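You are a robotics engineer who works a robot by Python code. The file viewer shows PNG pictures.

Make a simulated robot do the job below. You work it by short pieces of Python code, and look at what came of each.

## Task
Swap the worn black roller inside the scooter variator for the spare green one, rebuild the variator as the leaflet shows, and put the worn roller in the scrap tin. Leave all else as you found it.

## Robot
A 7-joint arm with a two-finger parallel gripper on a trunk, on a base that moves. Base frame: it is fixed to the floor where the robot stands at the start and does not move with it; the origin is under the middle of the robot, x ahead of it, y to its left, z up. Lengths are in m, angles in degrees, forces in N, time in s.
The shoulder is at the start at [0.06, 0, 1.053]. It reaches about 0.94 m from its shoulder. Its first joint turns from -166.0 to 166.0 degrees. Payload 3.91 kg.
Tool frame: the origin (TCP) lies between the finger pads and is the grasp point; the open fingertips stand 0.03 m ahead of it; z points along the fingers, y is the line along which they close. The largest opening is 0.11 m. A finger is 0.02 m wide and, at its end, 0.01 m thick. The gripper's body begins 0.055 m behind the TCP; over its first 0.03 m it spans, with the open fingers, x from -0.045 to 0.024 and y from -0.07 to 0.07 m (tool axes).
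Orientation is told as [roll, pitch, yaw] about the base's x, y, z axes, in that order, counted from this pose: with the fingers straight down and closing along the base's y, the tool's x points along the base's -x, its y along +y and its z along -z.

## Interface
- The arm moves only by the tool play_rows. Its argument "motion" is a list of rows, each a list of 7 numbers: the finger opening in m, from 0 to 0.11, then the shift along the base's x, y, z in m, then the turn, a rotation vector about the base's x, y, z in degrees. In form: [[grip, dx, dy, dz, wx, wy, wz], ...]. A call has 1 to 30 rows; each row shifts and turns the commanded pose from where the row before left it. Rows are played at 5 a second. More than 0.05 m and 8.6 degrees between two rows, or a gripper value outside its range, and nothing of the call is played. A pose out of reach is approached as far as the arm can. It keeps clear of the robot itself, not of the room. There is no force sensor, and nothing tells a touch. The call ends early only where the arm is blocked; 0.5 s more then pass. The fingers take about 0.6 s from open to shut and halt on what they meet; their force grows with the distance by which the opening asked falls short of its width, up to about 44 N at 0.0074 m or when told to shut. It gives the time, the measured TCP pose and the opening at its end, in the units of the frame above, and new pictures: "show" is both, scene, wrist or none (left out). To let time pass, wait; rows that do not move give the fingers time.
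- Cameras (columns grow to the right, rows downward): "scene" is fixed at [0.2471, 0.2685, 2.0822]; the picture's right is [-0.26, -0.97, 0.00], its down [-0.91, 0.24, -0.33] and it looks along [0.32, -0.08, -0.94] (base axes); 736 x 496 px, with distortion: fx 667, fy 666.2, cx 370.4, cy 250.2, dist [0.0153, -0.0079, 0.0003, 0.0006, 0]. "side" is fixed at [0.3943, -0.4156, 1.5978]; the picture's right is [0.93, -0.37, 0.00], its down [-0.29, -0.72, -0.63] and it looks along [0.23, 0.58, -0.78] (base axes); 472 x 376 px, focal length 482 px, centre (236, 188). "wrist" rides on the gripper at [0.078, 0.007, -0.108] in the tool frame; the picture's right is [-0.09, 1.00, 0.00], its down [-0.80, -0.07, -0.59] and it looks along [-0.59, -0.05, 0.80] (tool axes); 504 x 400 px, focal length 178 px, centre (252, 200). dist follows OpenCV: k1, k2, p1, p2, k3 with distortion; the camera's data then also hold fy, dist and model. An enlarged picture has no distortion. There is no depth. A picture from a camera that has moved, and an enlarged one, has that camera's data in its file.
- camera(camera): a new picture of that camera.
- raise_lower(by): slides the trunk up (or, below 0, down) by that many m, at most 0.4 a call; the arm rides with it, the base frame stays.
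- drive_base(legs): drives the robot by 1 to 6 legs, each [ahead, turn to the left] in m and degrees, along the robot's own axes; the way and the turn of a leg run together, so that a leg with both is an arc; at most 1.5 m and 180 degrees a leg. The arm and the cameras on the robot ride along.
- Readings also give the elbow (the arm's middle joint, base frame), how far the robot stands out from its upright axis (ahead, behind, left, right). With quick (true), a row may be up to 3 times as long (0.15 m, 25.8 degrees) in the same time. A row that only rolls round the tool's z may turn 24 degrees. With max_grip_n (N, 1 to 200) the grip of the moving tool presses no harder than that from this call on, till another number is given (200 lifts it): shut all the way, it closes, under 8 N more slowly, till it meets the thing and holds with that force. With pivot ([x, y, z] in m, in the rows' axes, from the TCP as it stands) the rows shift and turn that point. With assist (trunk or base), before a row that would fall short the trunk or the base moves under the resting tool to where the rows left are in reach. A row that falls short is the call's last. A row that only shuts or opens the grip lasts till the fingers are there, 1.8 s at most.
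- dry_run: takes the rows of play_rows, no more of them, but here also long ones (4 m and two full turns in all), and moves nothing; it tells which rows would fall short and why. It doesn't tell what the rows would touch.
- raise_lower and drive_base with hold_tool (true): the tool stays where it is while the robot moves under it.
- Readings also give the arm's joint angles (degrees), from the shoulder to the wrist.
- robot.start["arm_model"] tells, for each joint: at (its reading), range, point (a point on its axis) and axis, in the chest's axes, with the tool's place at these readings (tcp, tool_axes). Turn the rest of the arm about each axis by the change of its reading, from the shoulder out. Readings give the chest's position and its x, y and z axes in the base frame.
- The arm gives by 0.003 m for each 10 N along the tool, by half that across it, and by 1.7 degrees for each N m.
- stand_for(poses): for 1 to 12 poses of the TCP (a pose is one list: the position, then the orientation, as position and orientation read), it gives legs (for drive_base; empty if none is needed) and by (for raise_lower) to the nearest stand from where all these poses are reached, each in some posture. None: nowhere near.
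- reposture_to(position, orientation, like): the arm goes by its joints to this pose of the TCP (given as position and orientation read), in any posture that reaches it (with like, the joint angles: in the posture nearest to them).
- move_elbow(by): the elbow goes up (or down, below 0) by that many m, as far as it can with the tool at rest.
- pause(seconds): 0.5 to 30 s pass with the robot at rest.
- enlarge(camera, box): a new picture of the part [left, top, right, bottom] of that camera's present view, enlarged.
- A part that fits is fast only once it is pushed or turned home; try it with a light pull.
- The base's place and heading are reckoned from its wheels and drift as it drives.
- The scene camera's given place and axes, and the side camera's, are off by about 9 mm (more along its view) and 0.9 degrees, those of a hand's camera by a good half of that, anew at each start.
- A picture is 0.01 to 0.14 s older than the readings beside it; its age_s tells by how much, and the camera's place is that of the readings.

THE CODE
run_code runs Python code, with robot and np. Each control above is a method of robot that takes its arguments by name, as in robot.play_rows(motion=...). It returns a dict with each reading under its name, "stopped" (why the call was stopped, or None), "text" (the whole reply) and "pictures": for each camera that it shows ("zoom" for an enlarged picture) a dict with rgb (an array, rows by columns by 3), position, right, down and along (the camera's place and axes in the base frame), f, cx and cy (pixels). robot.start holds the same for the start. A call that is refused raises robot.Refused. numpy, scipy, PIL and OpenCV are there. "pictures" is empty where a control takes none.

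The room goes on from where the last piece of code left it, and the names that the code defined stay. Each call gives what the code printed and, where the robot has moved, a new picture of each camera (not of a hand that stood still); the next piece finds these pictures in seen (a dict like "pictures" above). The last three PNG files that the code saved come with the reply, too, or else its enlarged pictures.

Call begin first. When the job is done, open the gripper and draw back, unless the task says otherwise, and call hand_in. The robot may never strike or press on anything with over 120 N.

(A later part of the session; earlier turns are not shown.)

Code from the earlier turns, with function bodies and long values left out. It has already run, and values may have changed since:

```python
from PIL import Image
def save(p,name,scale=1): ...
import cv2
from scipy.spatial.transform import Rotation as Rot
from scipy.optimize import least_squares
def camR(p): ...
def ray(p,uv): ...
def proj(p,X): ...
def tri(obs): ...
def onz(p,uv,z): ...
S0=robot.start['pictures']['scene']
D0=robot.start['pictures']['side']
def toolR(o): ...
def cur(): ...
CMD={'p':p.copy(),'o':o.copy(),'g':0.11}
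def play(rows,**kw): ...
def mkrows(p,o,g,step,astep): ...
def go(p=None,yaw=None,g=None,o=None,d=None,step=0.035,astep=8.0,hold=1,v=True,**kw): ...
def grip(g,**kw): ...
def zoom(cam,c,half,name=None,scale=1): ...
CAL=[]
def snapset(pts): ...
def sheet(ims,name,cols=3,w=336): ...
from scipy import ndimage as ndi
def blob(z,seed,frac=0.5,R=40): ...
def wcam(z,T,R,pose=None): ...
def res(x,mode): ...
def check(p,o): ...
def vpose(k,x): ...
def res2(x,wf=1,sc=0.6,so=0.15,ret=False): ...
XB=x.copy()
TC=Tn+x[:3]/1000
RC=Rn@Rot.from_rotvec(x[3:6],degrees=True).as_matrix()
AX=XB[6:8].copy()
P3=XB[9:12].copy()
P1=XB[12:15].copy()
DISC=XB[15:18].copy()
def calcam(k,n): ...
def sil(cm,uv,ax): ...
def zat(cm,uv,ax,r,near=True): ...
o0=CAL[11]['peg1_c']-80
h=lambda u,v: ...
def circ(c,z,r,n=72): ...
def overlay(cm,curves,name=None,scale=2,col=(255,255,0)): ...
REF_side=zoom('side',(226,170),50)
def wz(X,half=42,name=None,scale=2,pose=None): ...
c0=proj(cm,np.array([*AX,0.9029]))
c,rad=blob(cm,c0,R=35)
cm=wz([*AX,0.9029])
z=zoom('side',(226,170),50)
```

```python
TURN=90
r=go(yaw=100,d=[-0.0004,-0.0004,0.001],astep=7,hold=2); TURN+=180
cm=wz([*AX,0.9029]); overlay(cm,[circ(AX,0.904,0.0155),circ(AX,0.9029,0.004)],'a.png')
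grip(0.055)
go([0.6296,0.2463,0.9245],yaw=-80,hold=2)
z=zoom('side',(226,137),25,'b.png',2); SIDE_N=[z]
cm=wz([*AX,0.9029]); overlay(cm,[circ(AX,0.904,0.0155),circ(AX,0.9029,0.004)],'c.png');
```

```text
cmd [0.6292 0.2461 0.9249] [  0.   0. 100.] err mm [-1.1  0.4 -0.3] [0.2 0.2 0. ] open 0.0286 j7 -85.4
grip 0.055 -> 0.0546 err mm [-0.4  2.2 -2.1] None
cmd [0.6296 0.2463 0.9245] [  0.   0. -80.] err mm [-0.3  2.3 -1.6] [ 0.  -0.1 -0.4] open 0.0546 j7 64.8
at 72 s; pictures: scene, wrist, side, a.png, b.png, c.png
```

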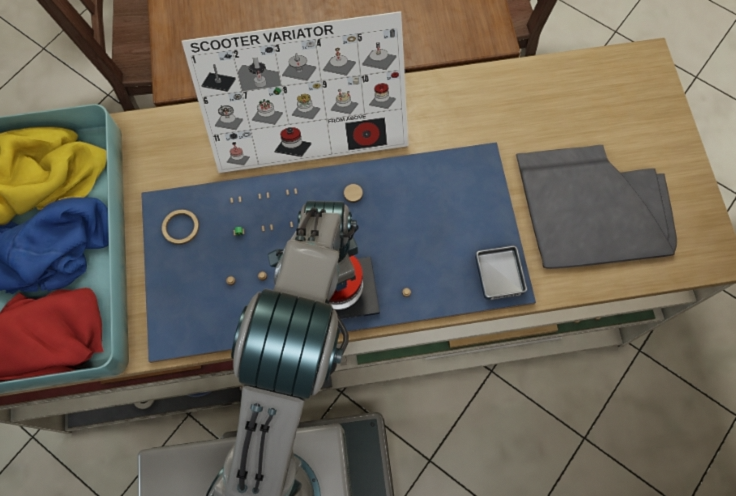

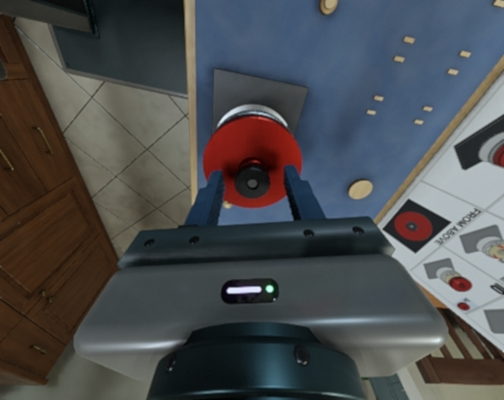

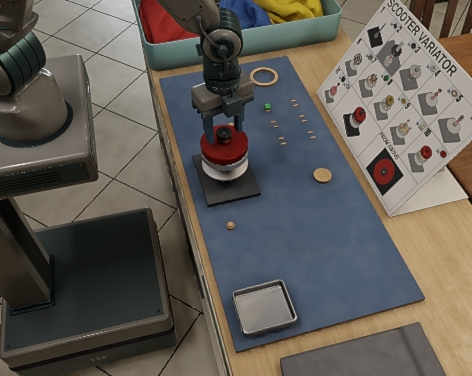

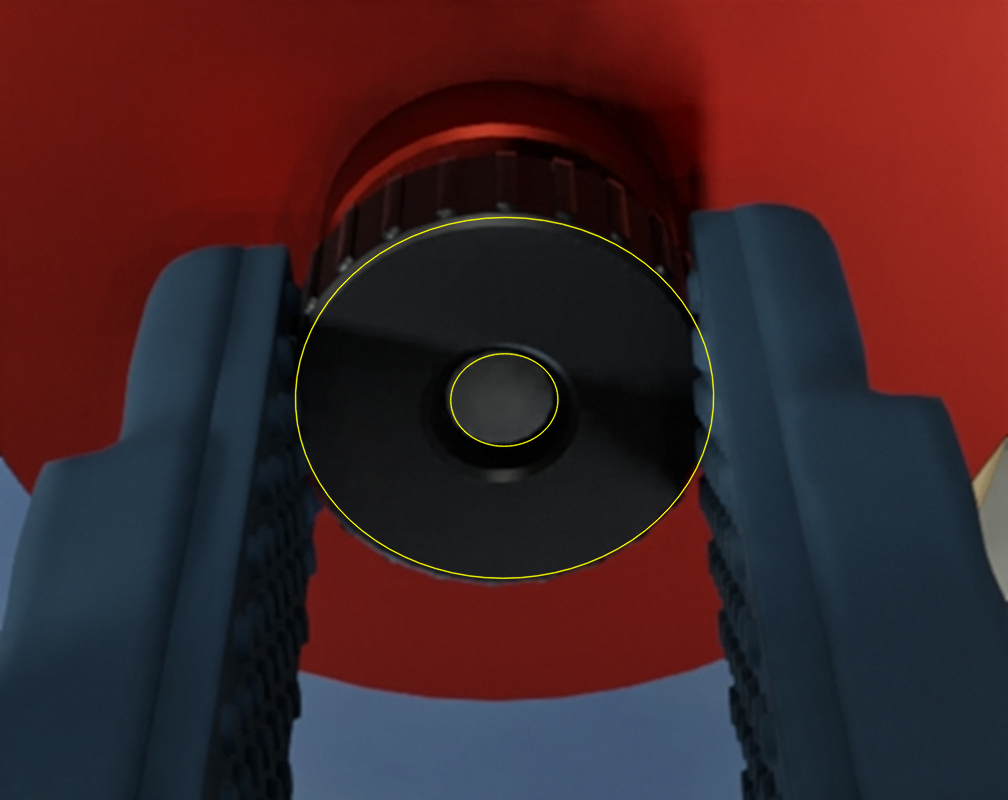

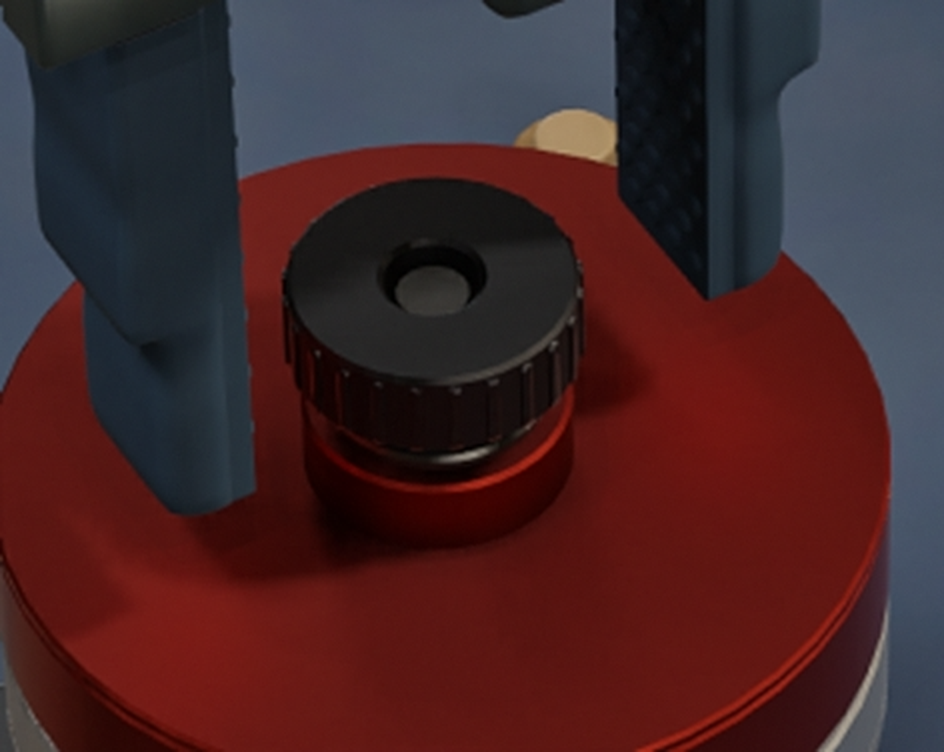

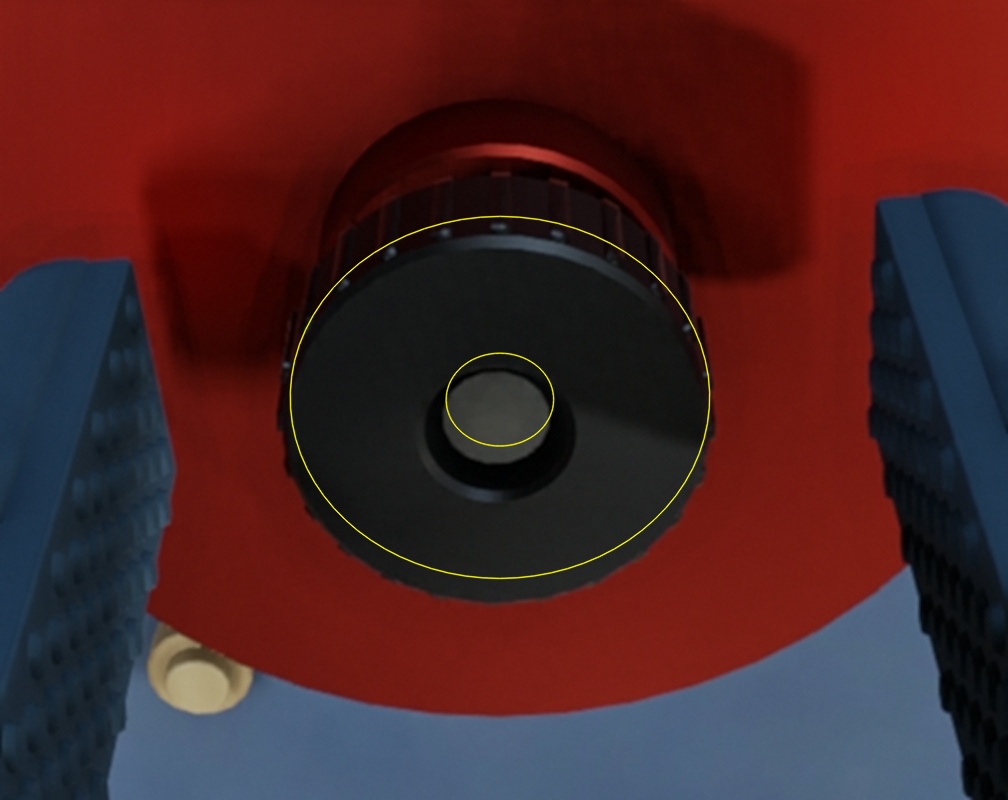

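```python
def nut_top_row(z):
    a=z['rgb'].astype(float); col=a[:,205:228].mean(1); red=col[:,0]-col[:,1]
    return np.round(red[::4][:40]).astype(int)
def sidenut():
    z=zoom('side',(226,134),25); SIDE_N.append(z); return z
NZ=0.0015
PITCH=0.002
def stroke_out(nz,deg=270,force=30,end_open=True):
    global TURN
    go([0.6292,0.2460,0.9238+nz],yaw=-170,g=0.055,astep=8.4,hold=2,v=False)
    grip(0.0,max_grip_n=force)
    go(yaw=-170+deg,d=[0,0,PITCH*deg/360],astep=8,hold=2); TURN+=deg
    if end_open:
        grip(0.055); go(yaw=-80,astep=8.4,v=False)
    return nz+PITCH*deg/360
SIDE_N=[]; sidenut()
for i in range(2):
    NZ=stroke_out(NZ); sidenut()
sheet(SIDE_N,'a.png',cols=3,w=472); print(TURN,NZ)
```

```text
grip 0.0 -> 0.0291 err mm [ 0.6  1.4 -0.4] None
cmd [0.6292 0.246  0.9268] [  0.   0. 100.] err mm [-0.1 -0.7 -0.9] [ 0.   0.3 -0.2] open 0.0291 j7 -85.5
grip 0.055 -> 0.0548 err mm [-0.2  2.1 -2.9] None
grip 0.0 -> 0.0291 err mm [-0.6  0.8 -2.3] None
cmd [0.6292 0.246  0.9283] [  0.   0. 100.] err mm [-0.2  1.7 -3.2] [0.  0.2 0.1] open 0.0291 j7 -85.4
grip 0.055 -> 0.0547 err mm [-0.6  3.5 -2.4] None
810 0.0045000000000000005
at 107 s; pictures: scene, wrist, side, a.png
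```

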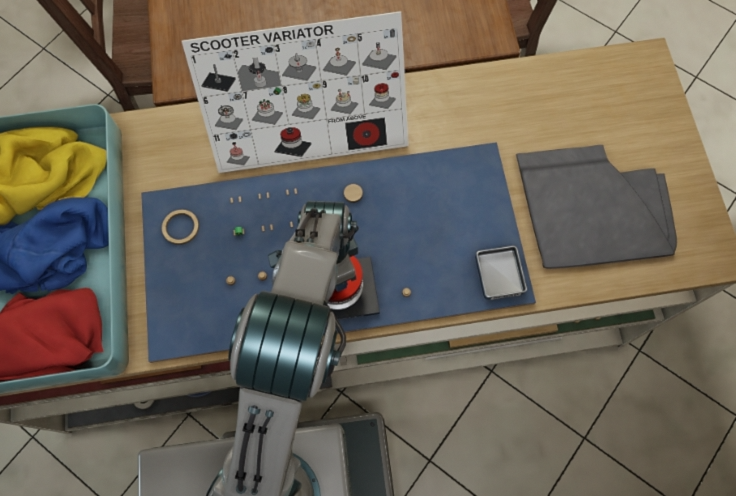

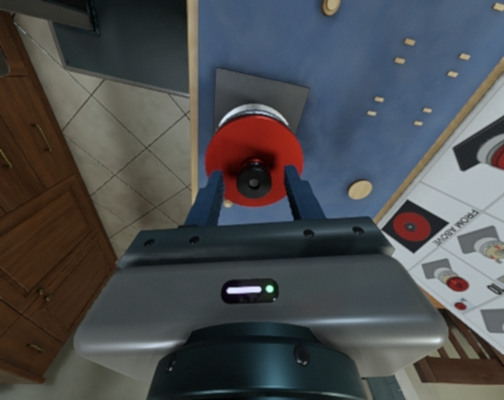

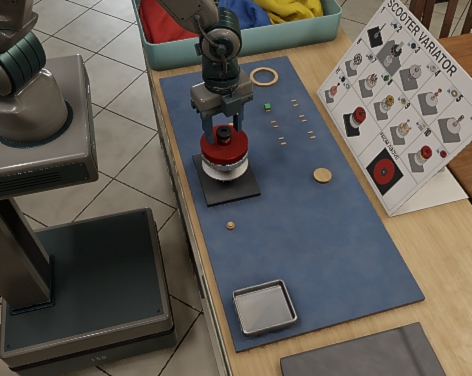

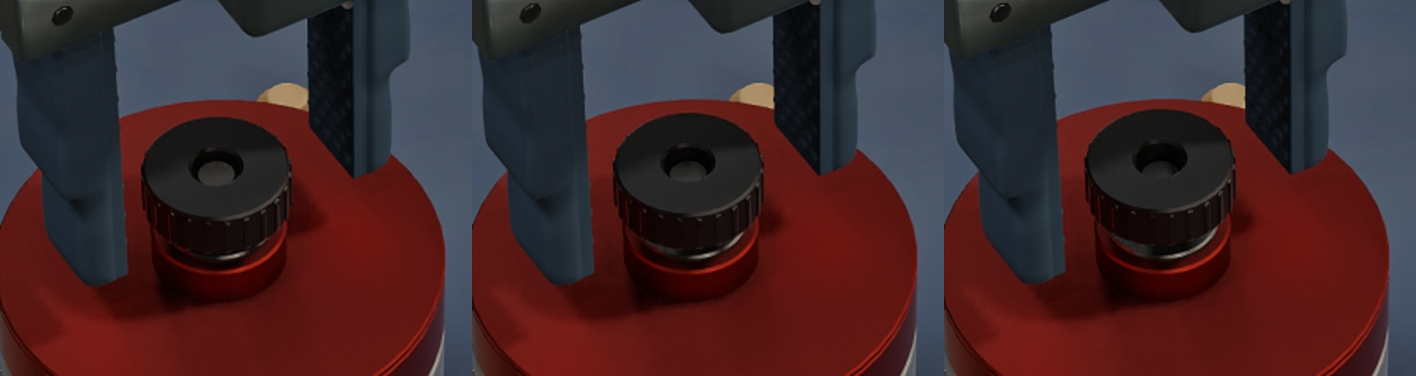

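```python
def edgepts(cm,X,w=12,chan=None,sign=0,mask=None,sig=1.0,thr=2.0):
    "X: ordered 3D curve points. returns index, found image pts, normals"
    a=cm['rgb'].astype(np.float32)
    chs=[a[...,i] for i in range(3)] if chan is None else [a@np.array(chan,np.float32)]
    chs=[cv2.GaussianBlur(c,(0,0),sig) for c in chs]
    p=proj(cm,X); t=np.gradient(p,axis=0); t/=np.linalg.norm(t,axis=1)[:,None]; n=np.stack([t[:,1],-t[:,0]],1)
    if np.mean(np.sum((p-p.mean(0))*n,1))<0: n=-n
    s=np.arange(-w,w+.01,0.5); Q=p[:,None,:]+s[None,:,None]*n[:,None,:]
    H,W=chs[0].shape; ok=(Q[...,0].min(1)>2)&(Q[...,0].max(1)<W-2)&(Q[...,1].min(1)>2)&(Q[...,1].max(1)<H-2)
    G=[np.gradient(ndi.map_coordinates(c,[Q[...,1]-0.5,Q[...,0]-0.5],order=1,mode='nearest'),0.5,axis=1) for c in chs]
    g=np.sqrt(sum(x*x for x in G)) if sign==0 else sign*G[0]
    j=np.clip(g.argmax(1),1,len(s)-2); i=np.arange(len(p)); y0,y1,y2=g[i,j-1],g[i,j],g[i,j+1]
    off=s[j]+0.5*np.clip(0.5*(y0-y2)/(y0-2*y1+y2-1e-9),-1,1)
    ok&=(y1>thr)&(j>1)&(j<len(s)-2)
    if mask is not None: ok&=mask
    return np.nonzero(ok)[0],(p+off[:,None]*n)[ok],n[ok]
def fitshift(cms,curves,free=(0,1,2),ws=(25,10,4),init=(0,0,0),v=False):
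    "shift (m) of the model curves so that they meet the image edges; curves: list of (X,kw)"
    if isinstance(cms,dict): cms=[cms]
    d=np.array(init,float)
    for w in ws:
        data=[]
        for cm in cms:
            for X,kw in curves:
                i,q,n=edgepts(cm,X+d,w=w,**kw)
                if len(i): data.append((cm,X[i],q,n))
        def f(x):
            e=d.copy(); e[list(free)]=x/1000
            return np.concatenate([np.sum((proj(cm,X+e)-q)*n,1) for cm,X,q,n in data])
        s=least_squares(f,d[list(free)]*1000,loss='cauchy',f_scale=max(0.7,w/8)); d[list(free)]=s.x/1000
    if v: print('fit shift mm',np.round(d*1000,2),'inl',int((abs(s.fun)<1).sum()),'/',len(s.fun))
    return d
def fitcircle(cms,c,z,r,kw={},free='xyzr',ws=(12,5,3),v=True,n=180):
    if isinstance(cms,dict): cms=[cms]
    P=np.array([c[0],c[1],z,r])*1000; idx=['xyzr'.index(k) for k in free]
    mk=lambda P: circ(P[:2]/1000,P[2]/1000,P[3]/1000,n)
    for w in ws:
        data=[(cm,*edgepts(cm,mk(P),w=w,**kw)) for cm in cms]
        def f(x):
            Q=P.copy(); Q[idx]=x; X=mk(Q)
            return np.concatenate([np.sum((proj(cm,X[i])-q)*nn,1) for cm,i,q,nn in data if len(i)])
        s=least_squares(f,P[idx],loss='cauchy',f_scale=max(0.7,w/8)); P[idx]=s.x
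    if v: print('circle mm',np.round(P,2),'inl',int((abs(s.fun)<1).sum()),'/',len(s.fun))
    return P/1000
RED=dict(chan=(1,-0.5,-0.5),sign=-1)
cms=[calcam(k,'shaft') for k in range(11)]
COV=fitcircle(cms,AX,0.879,0.0493,RED)
overlay(cms[0],[circ(COV,COV[2],COV[3])],'a.png')
cm=wz([*AX,0.879],half=56)
d=fitshift(cm,[(circ(COV,COV[2],COV[3],180),RED)],v=True); print('vision err',-d*1000,'meas err',(cur()[0]-CMD['p'])*1000)
overlay(cm,[circ(COV,COV[2],COV[3])+d],'b.png');
```

```text
circle mm [628.8  246.23 877.35  49.4 ] inl 1082 / 1222
fit shift mm [ 1.1  -1.13  2.7 ] inl 117 / 123
vision err [-1.1036  1.1336 -2.6963] meas err [-0.2  2.1 -4. ]
at 107 s; pictures: a.png, b.png
```

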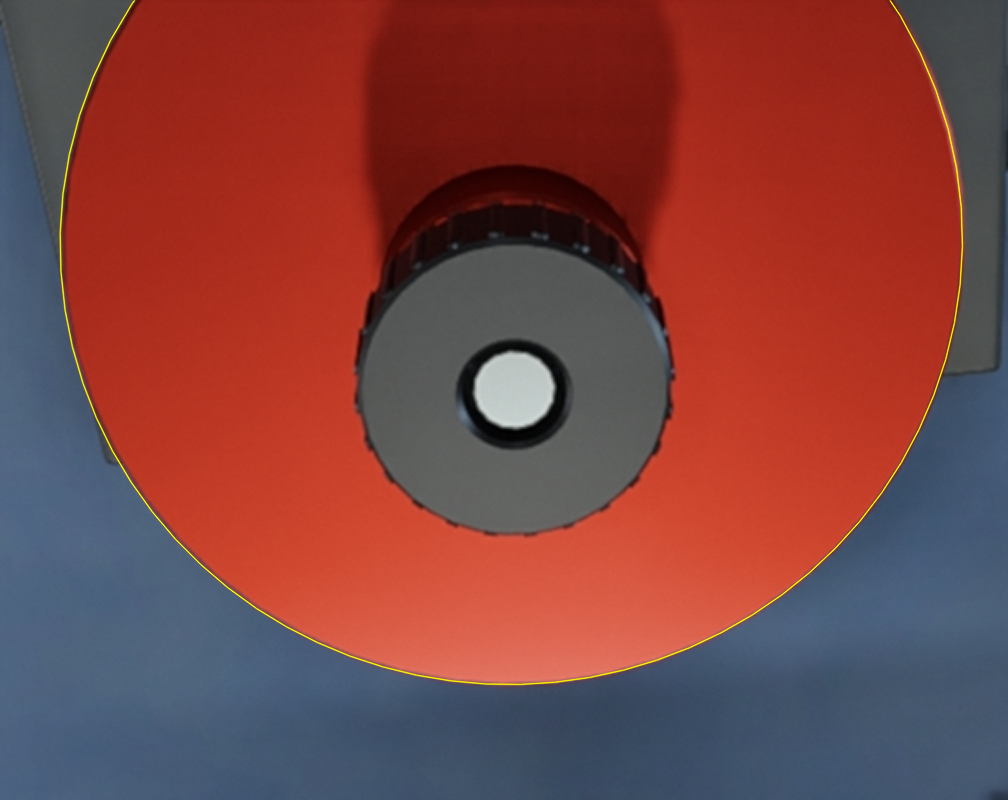

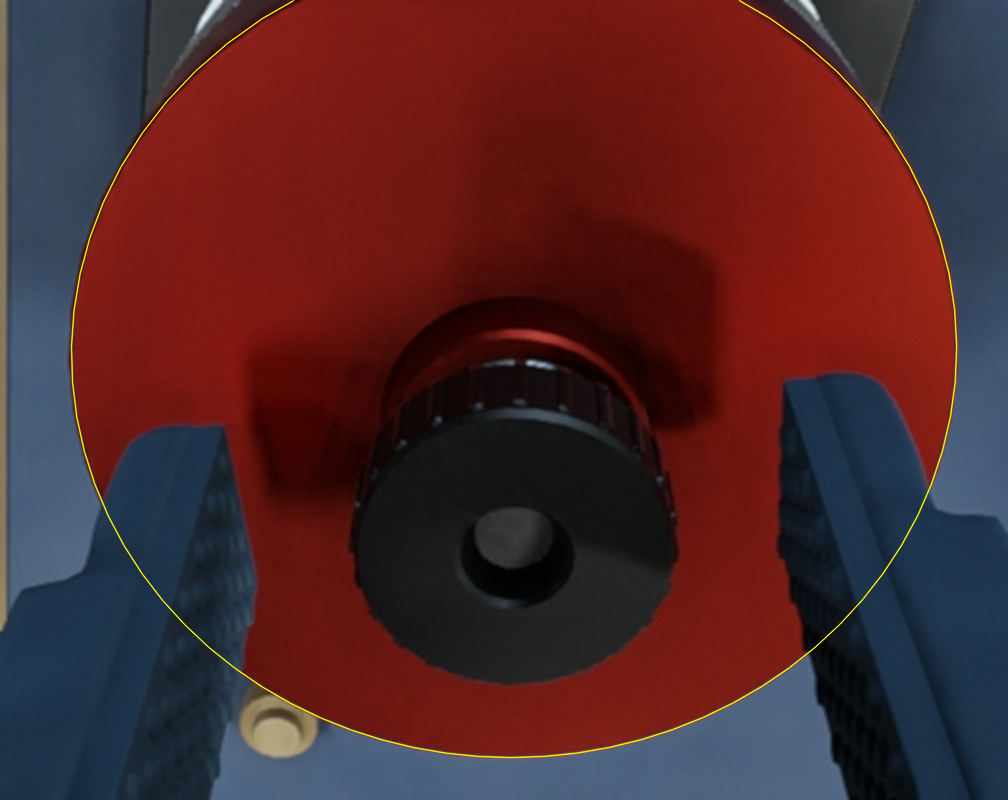

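```python
def covshift(v=False):
    cm=wz([*AX,0.879],half=58); return fitshift(cm,[(circ(COV,COV[2],COV[3],180),RED)],v=v),cm
def vsync():
    d,cm=covshift(); CMD['p']=CMD['p']-d; print(' sync',np.round(-d*1000,1),'meas-now',np.round((cur()[0]-CMD['p'])*1000,1))
PITCH=0.0015; NZ=TURN/360*PITCH
def stroke_out(deg=270,force=30):
    global TURN
    nz=TURN/360*PITCH
    go([*AX,0.9238+nz],yaw=-170,g=0.055,astep=8.4,hold=2,v=False); vsync()
    go([*AX,0.9238+nz],hold=2,v=False)
    grip(0.0,max_grip_n=force)
    go(yaw=-170+deg,d=[0,0,PITCH*deg/360],astep=8,hold=2); TURN+=deg
    d0,c0=covshift(); z0=CMD['p'][2]-d0[2]
    go(d=[0,0,0.002],hold=3,v=False); d1,c1=covshift(); z1=CMD['p'][2]-d1[2]
    print('TURN',TURN,'z',z0,'pull gave mm',(z1-z0)*1000)
    return c0,c1,(z1-z0)*1000
vsync()
c0,c1,dz=stroke_out(); sheet([c0,c1],'a.png',cols=2,w=600)
```

```text
sync [-1.1  1.2 -2.7] meas-now [ 0.9  0.9 -1.3]
 sync [ 0.9 -0.5 -1.6] meas-now [-0.1  0.5  1.4]
grip 0.0 -> 0.0288 err mm [-1.   1.3 -0.7] None
cmd [0.6288 0.2463 0.9283] [  0.   0. 100.] err mm [0.  0.8 1.6] [-0.3 -0.1  0. ] open 0.0288 j7 -86.8
TURN 1080 z 0.9292777816105815 pull gave mm 0.03748337571918281
at 121 s; pictures: scene, wrist, side, a.png
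```

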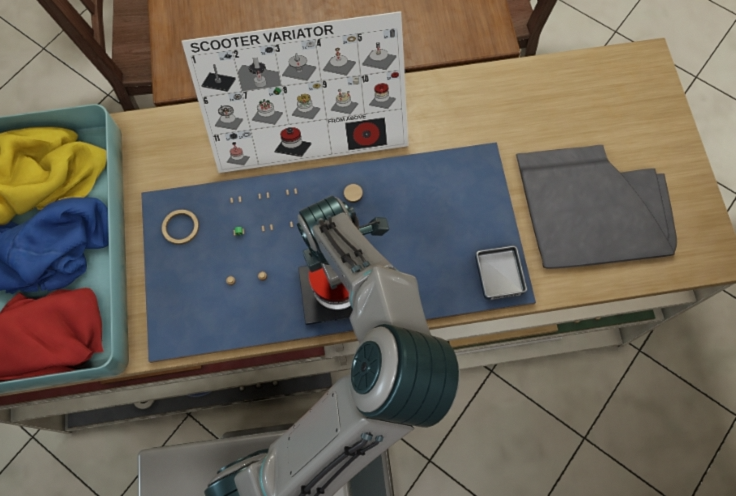

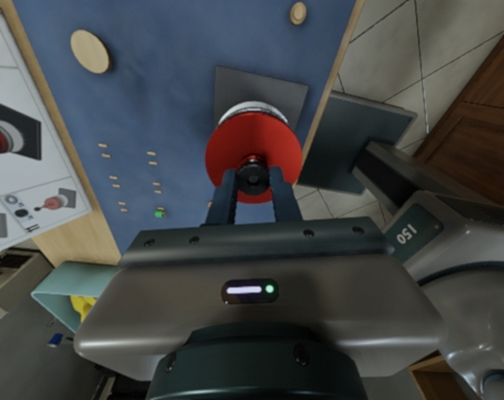

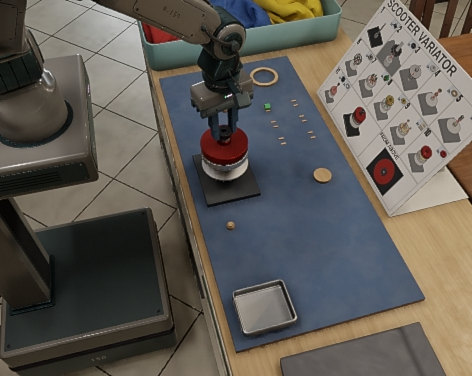

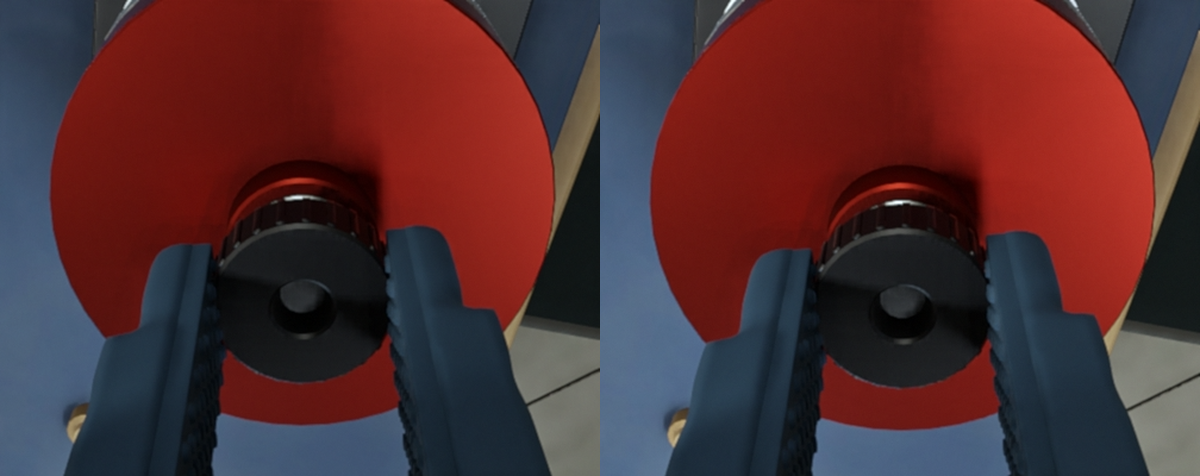

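```python
for i in range(3):
    go(d=[0,0,-0.002],hold=2,v=False); grip(0.055)
    c0,c1,dz=stroke_out()
    if dz>0.8: break
sheet([c0,c1],'a.png',cols=2,w=600); z=zoom('side',(226,134),25,'b.png',2)
```

```text
grip 0.055 -> 0.0549 err mm [-0.4 -0.2 -0.6] None
 sync [ 0.3 -0.3 -1. ] meas-now [ 0.2  0.9 -0.1]
grip 0.0 -> 0.0288 err mm [-0.5  0.3 -1.3] None
cmd [0.6288 0.2463 0.9294] [  0.   0. 100.] err mm [-1.   0.5 -0.3] [-0.1 -0.2  0.1] open 0.0288 j7 -87.4
TURN 1350 z 0.9297076819734991 pull gave mm 0.025894629508527167
grip 0.055 -> 0.0552 err mm [ 0.8 -0.1 -1.6] None
 sync [-0.  -0.4 -1.2] meas-now [ 0.1  1.3 -0.2]
grip 0.0 -> 0.029 err mm [-1.6 -0.3 -0.3] None
cmd [0.6288 0.2463 0.9305] [  0.   0. 100.] err mm [-1.1  0.7 -1.2] [-0.1  0.  -0.1] open 0.029 j7 -87.1
TURN 1620 z 0.9303847679359228 pull gave mm 1.4649363515776281
at 161 s; pictures: scene, wrist, side, a.png, b.png
```

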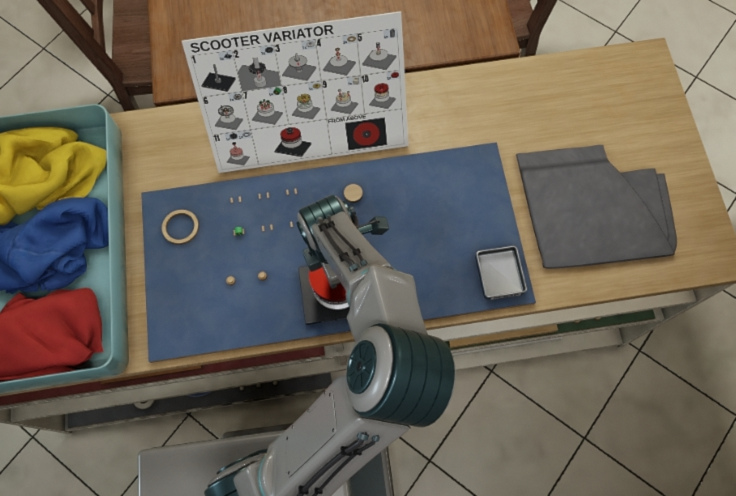

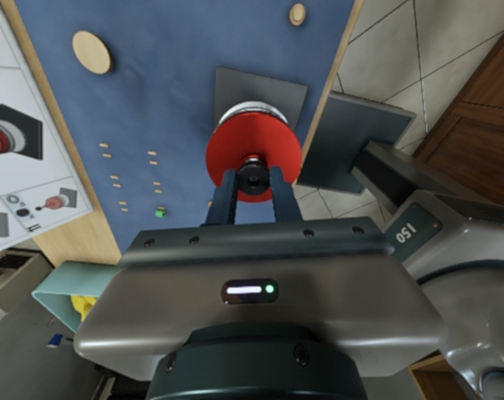

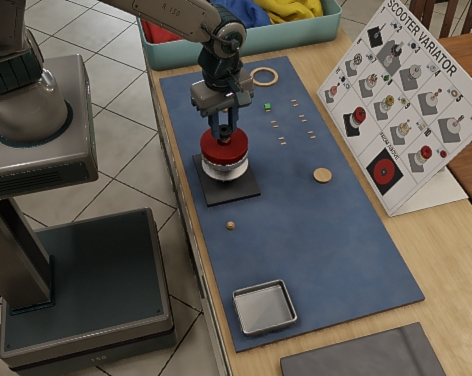

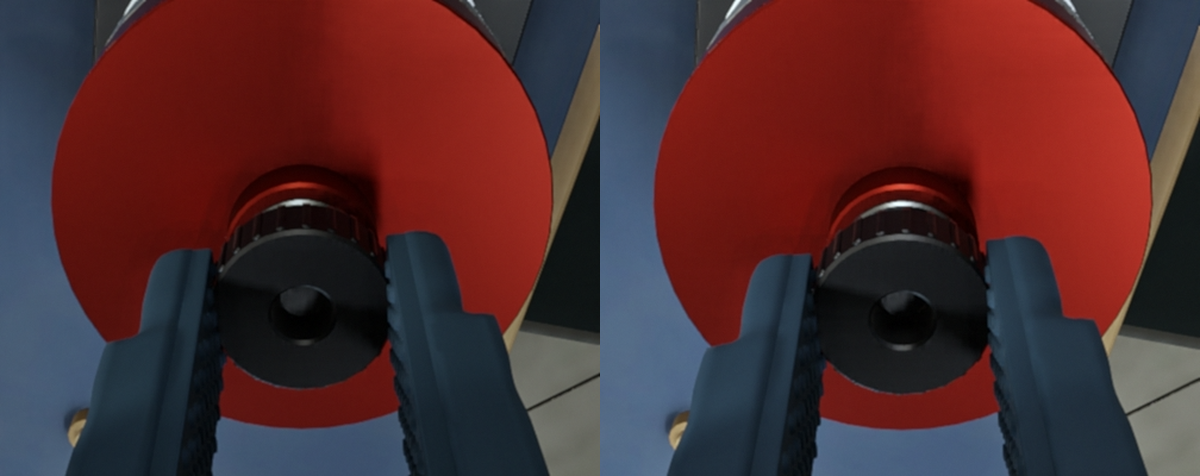

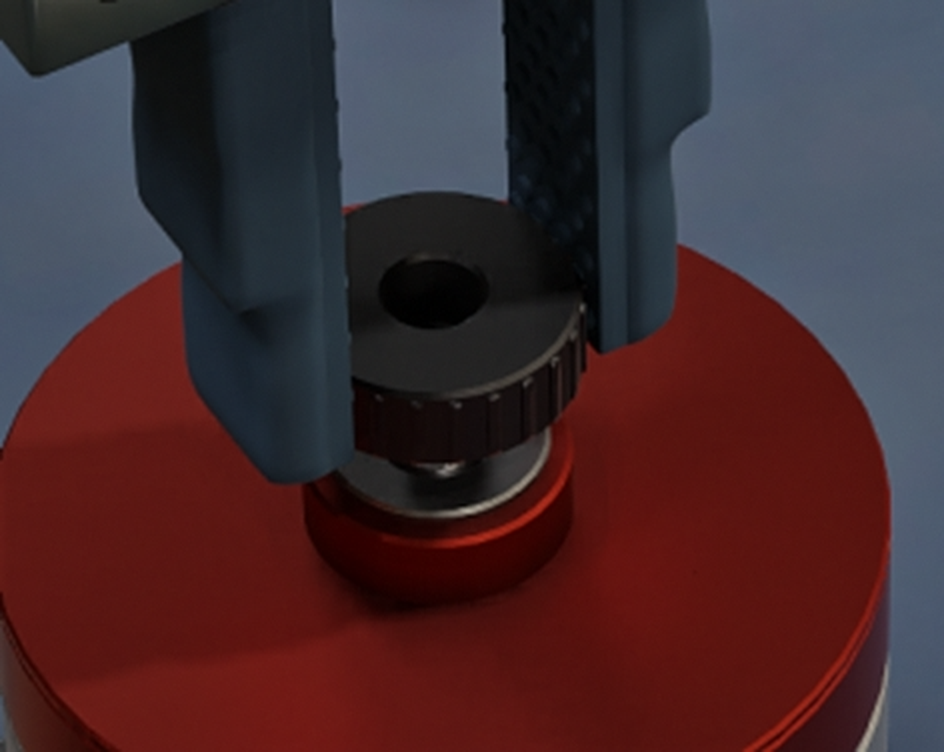

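```python
go(d=[0,0,0.008],step=0.002,v=False); go(d=[0,0,0.025],step=0.008,hold=2)
vsync()
z=zoom('side',(226,128),28,'a.png',2)
cm=wz([*AX,0.90],half=42,name='b.png')
NUTH=cm
```

```text
cmd [0.6288 0.2463 0.9656] [  0.   0. 100.] err mm [ 1.   1.9 -1. ] [-0.1  0.   0. ] open 0.029 j7 -90.8
 sync [0.3 1.5 0.1] meas-now [ 0.7  0.4 -1. ]
at 163 s; pictures: scene, wrist, side, a.png, b.png
```

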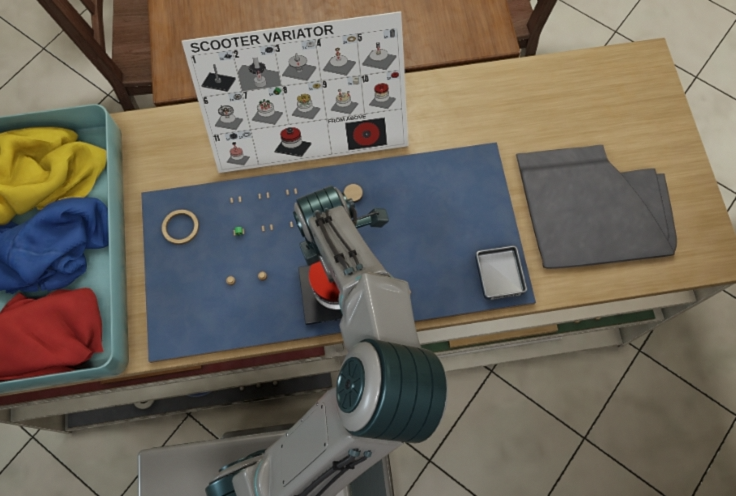

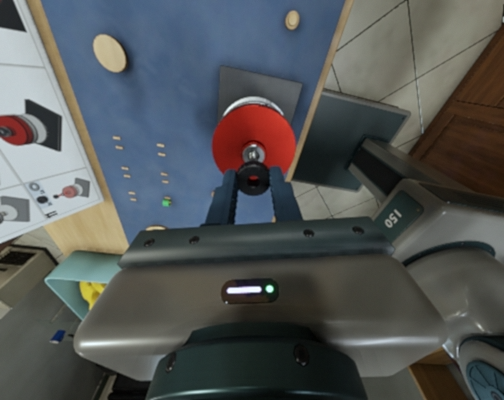

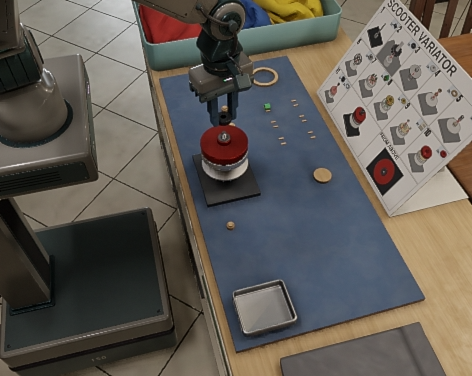

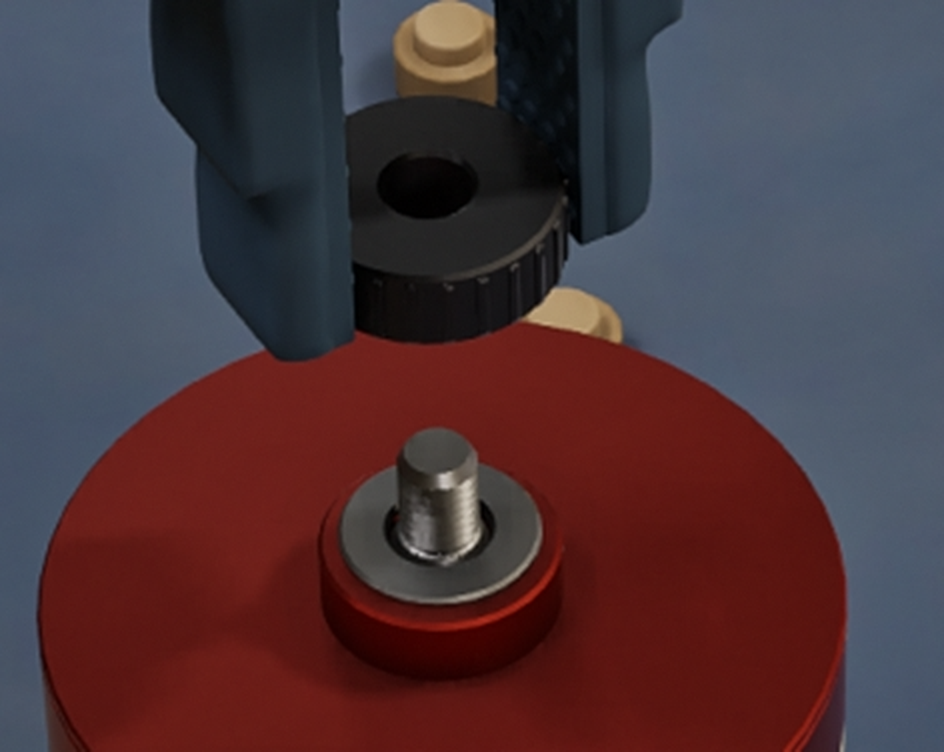

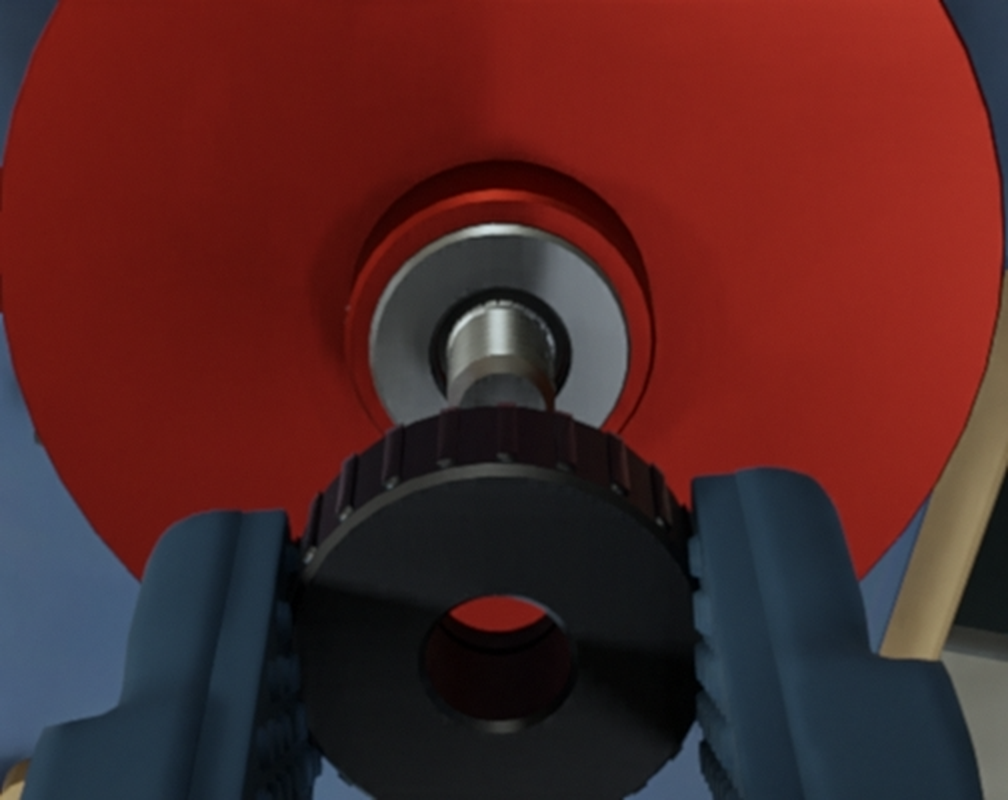

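```python
NUTP=np.array([0.665,0.050])
go([*AX,0.97],yaw=60); go([*NUTP,0.97]); go([*NUTP,0.83],hold=2)
FIX={}
ims=[]
for cam,C in [('side',D0),('scene',S0)]:
    for n,px in ([('shaft',(224,133)),('peg3',(230.5,224.5)),('peg1',(225,107)),('disc',(322.5,174.5))] if cam=='side' else [('shaft',(335,269)),('peg3',(406.5,292)),('peg1',(230.5,280)),('disc',(353,192))]):
        z=zoom(cam,px,20 if cam=='side' else 20); FIX[cam,n]=z
        a=z['rgb']; h,w=a.shape[:2]; ims.append(a[h//2-150:h//2+150,w//2-150:w//2+150])
sheet(ims,'a.png',cols=4,w=300)
```

```text
cmd [0.6288 0.2463 0.97  ] [ 0.  0. 60.] err mm [-1.  -1.7  0. ] [-0.2 -0.1 -0.2] open 0.029 j7 -59.0
cmd [0.665 0.05  0.97 ] [ 0.  0. 60.] err mm [-0.3 -2.8 -0.6] [-0.2  0.2  0. ] open 0.029 j7 -77.0
cmd [0.665 0.05  0.83 ] [ 0.  0. 60.] err mm [-1.2 -0.1 -1.2] [-0.2  0.2  0.1] open 0.029 j7 -70.8
at 168 s; pictures: scene, wrist, side, a.png
```

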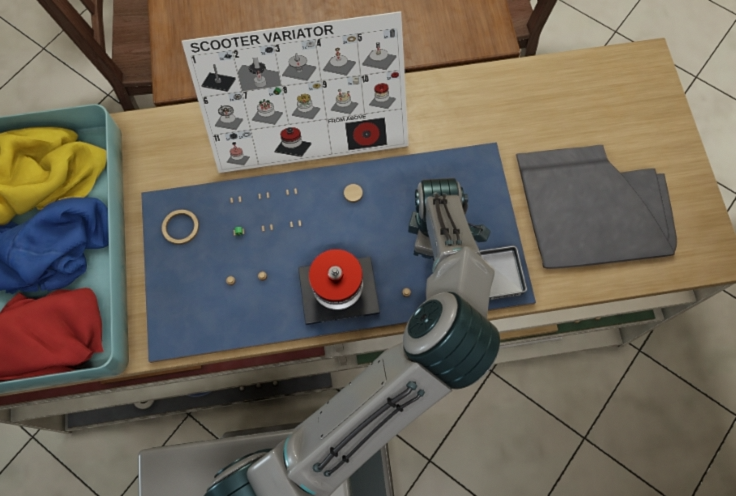

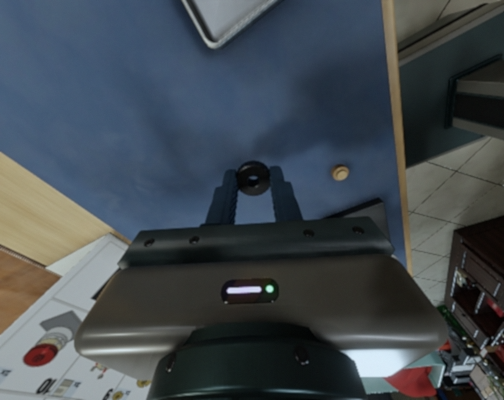

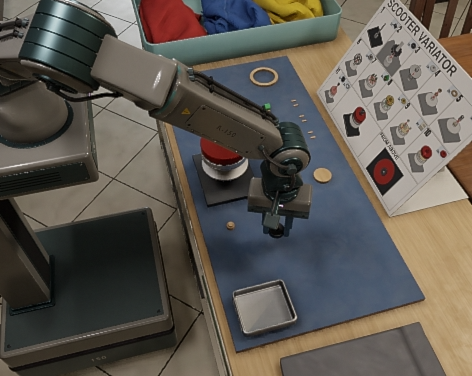

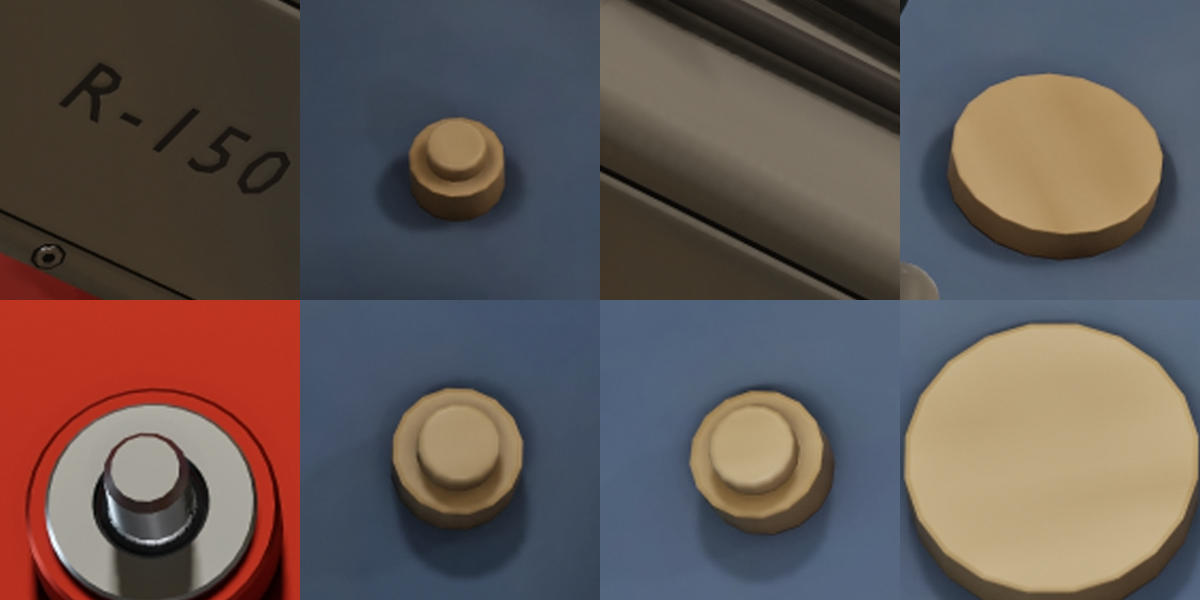

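```python
def cen(cam,n,u,v):
    z=FIX[cam,n]; h,w=z['rgb'].shape[:2]; return z,np.array([w//2-150+u,h//2-150+v],float)
zz=zoom('side',(226,128),28)
SH=np.array([*AX,XB[8]])
fo={'side':[(*cen('side','peg3',157,145),P3),(*cen('side','disc',157,153),DISC),(zz,np.array([437,451])/2,SH),(zz,np.array([448,27])/2,P1)],
    'scene':[(*cen('scene','shaft',145,169),SH),(*cen('scene','peg3',159,144),P3),(*cen('scene','peg1',153,146),P1),(*cen('scene','disc',153,158),DISC)]}
FC={}
def fcam(z,x=None):
    x=FC[z['cam']] if x is None else x
    Rc=camR(z)@Rot.from_rotvec(x[3:],degrees=True).as_matrix()
    return dict(rgb=z['rgb'],position=z['position']+x[:3]/1000,right=Rc[:,0],down=Rc[:,1],along=Rc[:,2],f=z['f'],cx=z['cx'],cy=z['cy'])
for cam in fo:
    def f(x): return np.concatenate([(proj(fcam(z,x),X)-c)/z['f']*1000/0.5 for z,c,X in fo[cam]]+[x[:3]/14,x[3:]/1.0])
    s=least_squares(f,np.zeros(6)); FC[cam]=s.x; print(cam,s.x,np.round(s.fun[:8]*0.5,2))
def fz(cam,X,half=25,name=None,scale=2):
    base=dict(D0 if cam=='side' else S0); base['cam']=cam
    c=proj(fcam(base),np.array(X,float)); z=zoom(cam,c,half,name,scale); return fcam(z)
go([*NUTP,0.800],step=0.01,hold=2)
fz('side',[*NUTP,0.77],25,'a.png'); wz([*NUTP,0.77],name='b.png');
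```

```text
side [12.1698 -1.9839  0.2518 -0.2559 -0.6696 -0.0243] [ 0.27 -0.41  0.18  0.43 -0.21  0.1  -0.26 -0.11]
scene [  3.228   -4.293  -17.3941   0.068   -0.679   -0.5976] [ 0.18 -0.02 -0.27  0.01  0.08  0.09 -0.01 -0.08]
cmd [0.665 0.05  0.8  ] [ 0.  0. 60.] err mm [-0.1 -0.2 -1. ] [-0.2  0.2  0.1] open 0.029 j7 -69.8
at 169 s; pictures: scene, wrist, side, a.png, b.png
```

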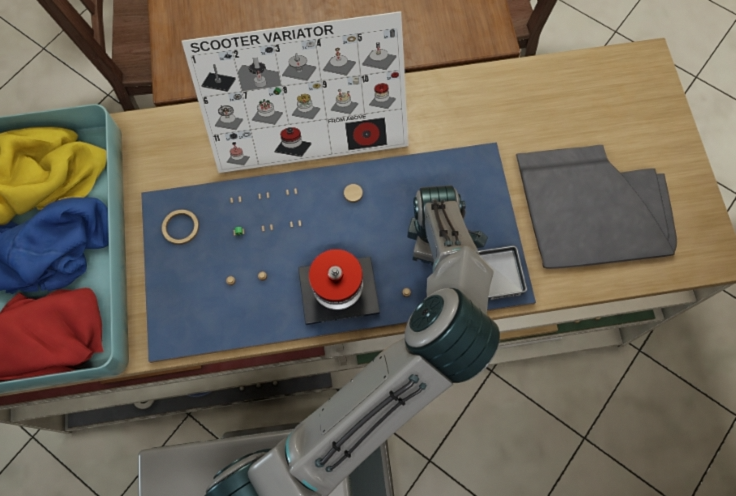

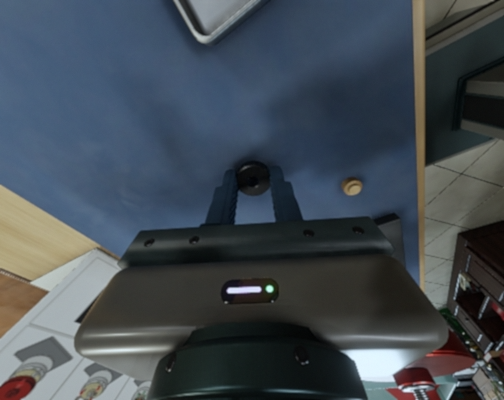

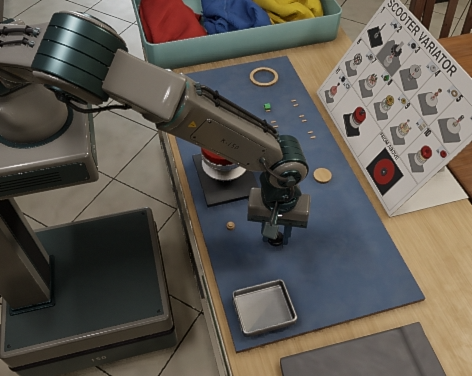

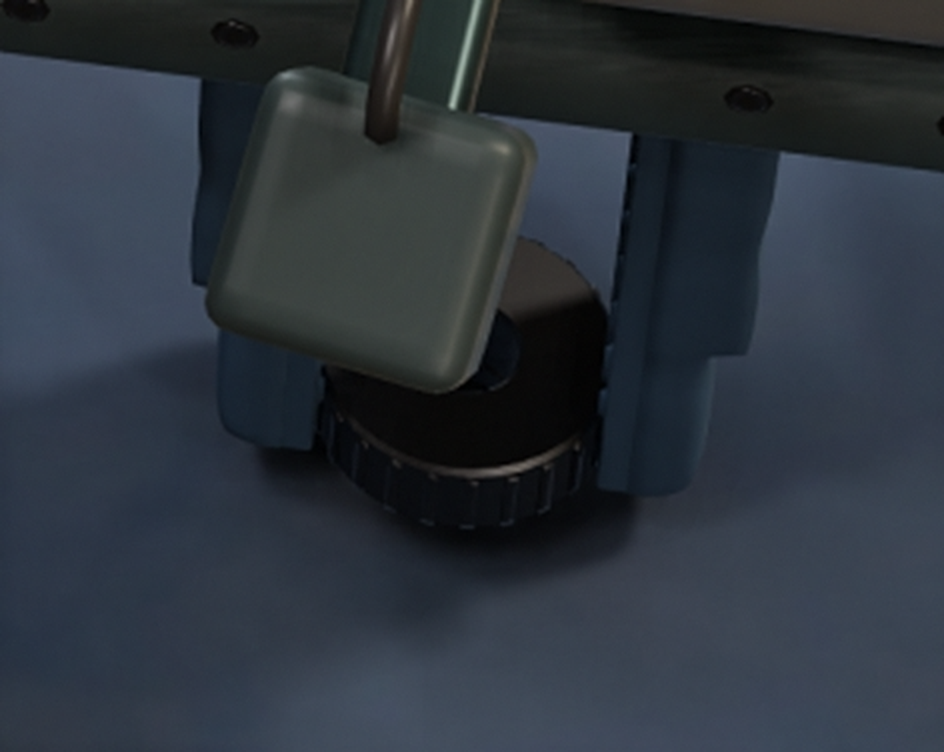

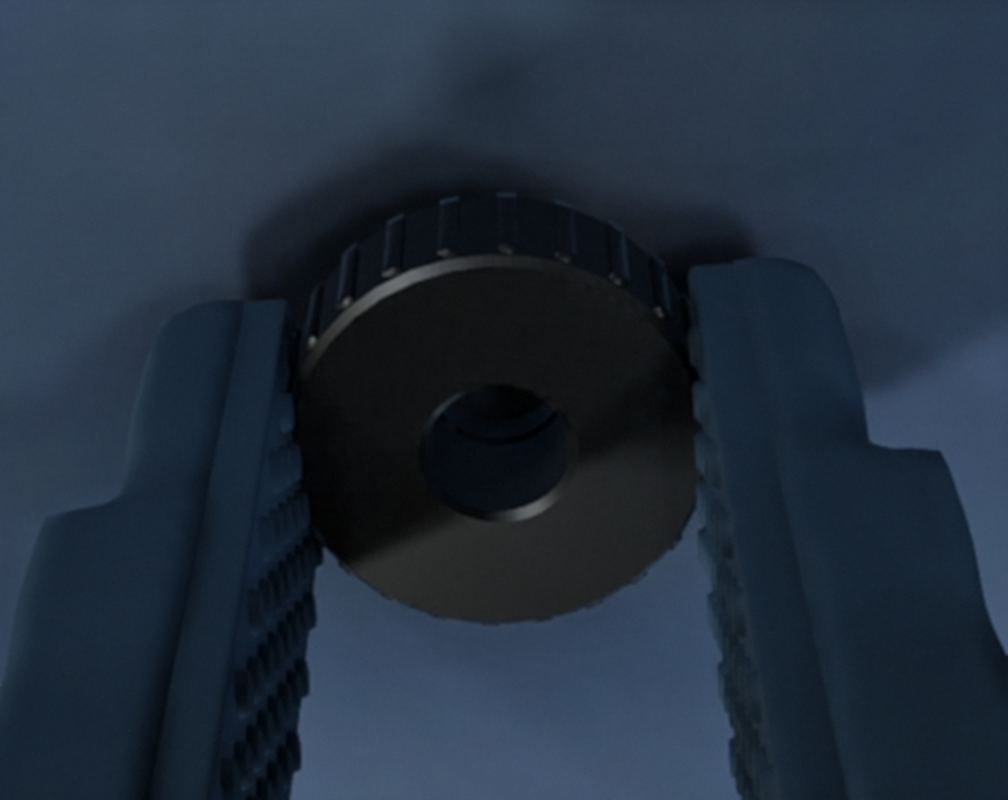

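```python
def imshift(a,b,box=None):
    A=cv2.GaussianBlur(a.astype(np.float32).mean(2),(0,0),1.2);B=cv2.GaussianBlur(b.astype(np.float32).mean(2),(0,0),1.2)
    H,W=A.shape; x0,y0,x1,y1=box or (W//4,H//4,3*W//4,3*H//4)
    m=cv2.matchTemplate(B,A[y0:y1,x0:x1],cv2.TM_CCOEFF_NORMED); j,i=np.unravel_index(m.argmax(),m.shape)
    def sub(a,b,c): return 0.5*(a-c)/(a-2*b+c)
    di=sub(*m[j,i-1:i+2]) if 0<i<m.shape[1]-1 else 0; dj=sub(*m[j-1:j+2,i]) if 0<j<m.shape[0]-1 else 0
    return np.array([i+di-x0,j+dj-y0]),m.max()
def touchdown(zmin,step=0.001,stop=0.45,nstop=1):
    X=CMD['p']+[0,0,0.06]; a=fz('side',X,25); per=(proj(a,X-[0,0,0.001])-proj(a,X)); out=[];tot=0;n=0
    while CMD['p'][2]-step>=zmin-1e-6:
        go(d=[0,0,-step],hold=2,v=False); b=fz('side',X,25); s,q=imshift(a['rgb'],b['rgb']); a=b
        mv=s@per/(per@per); tot+=mv; out.append((round(CMD['p'][2],4),round(float(mv),2)))
        n=n+1 if mv<stop*step*1000 else 0
        if n>=nstop: break
    print('touchdown',out,'moved',round(tot,2)); return out
touchdown(0.793,nstop=2)
```

```text
touchdown [(np.float64(0.799), 1.35), (np.float64(0.798), 0.46), (np.float64(0.797), 0.14), (np.float64(0.796), 0.11)] moved 2.06
at 172 s; pictures: scene, wrist, side, 214_zoom.png, 216_zoom.png, 218_zoom.png
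```

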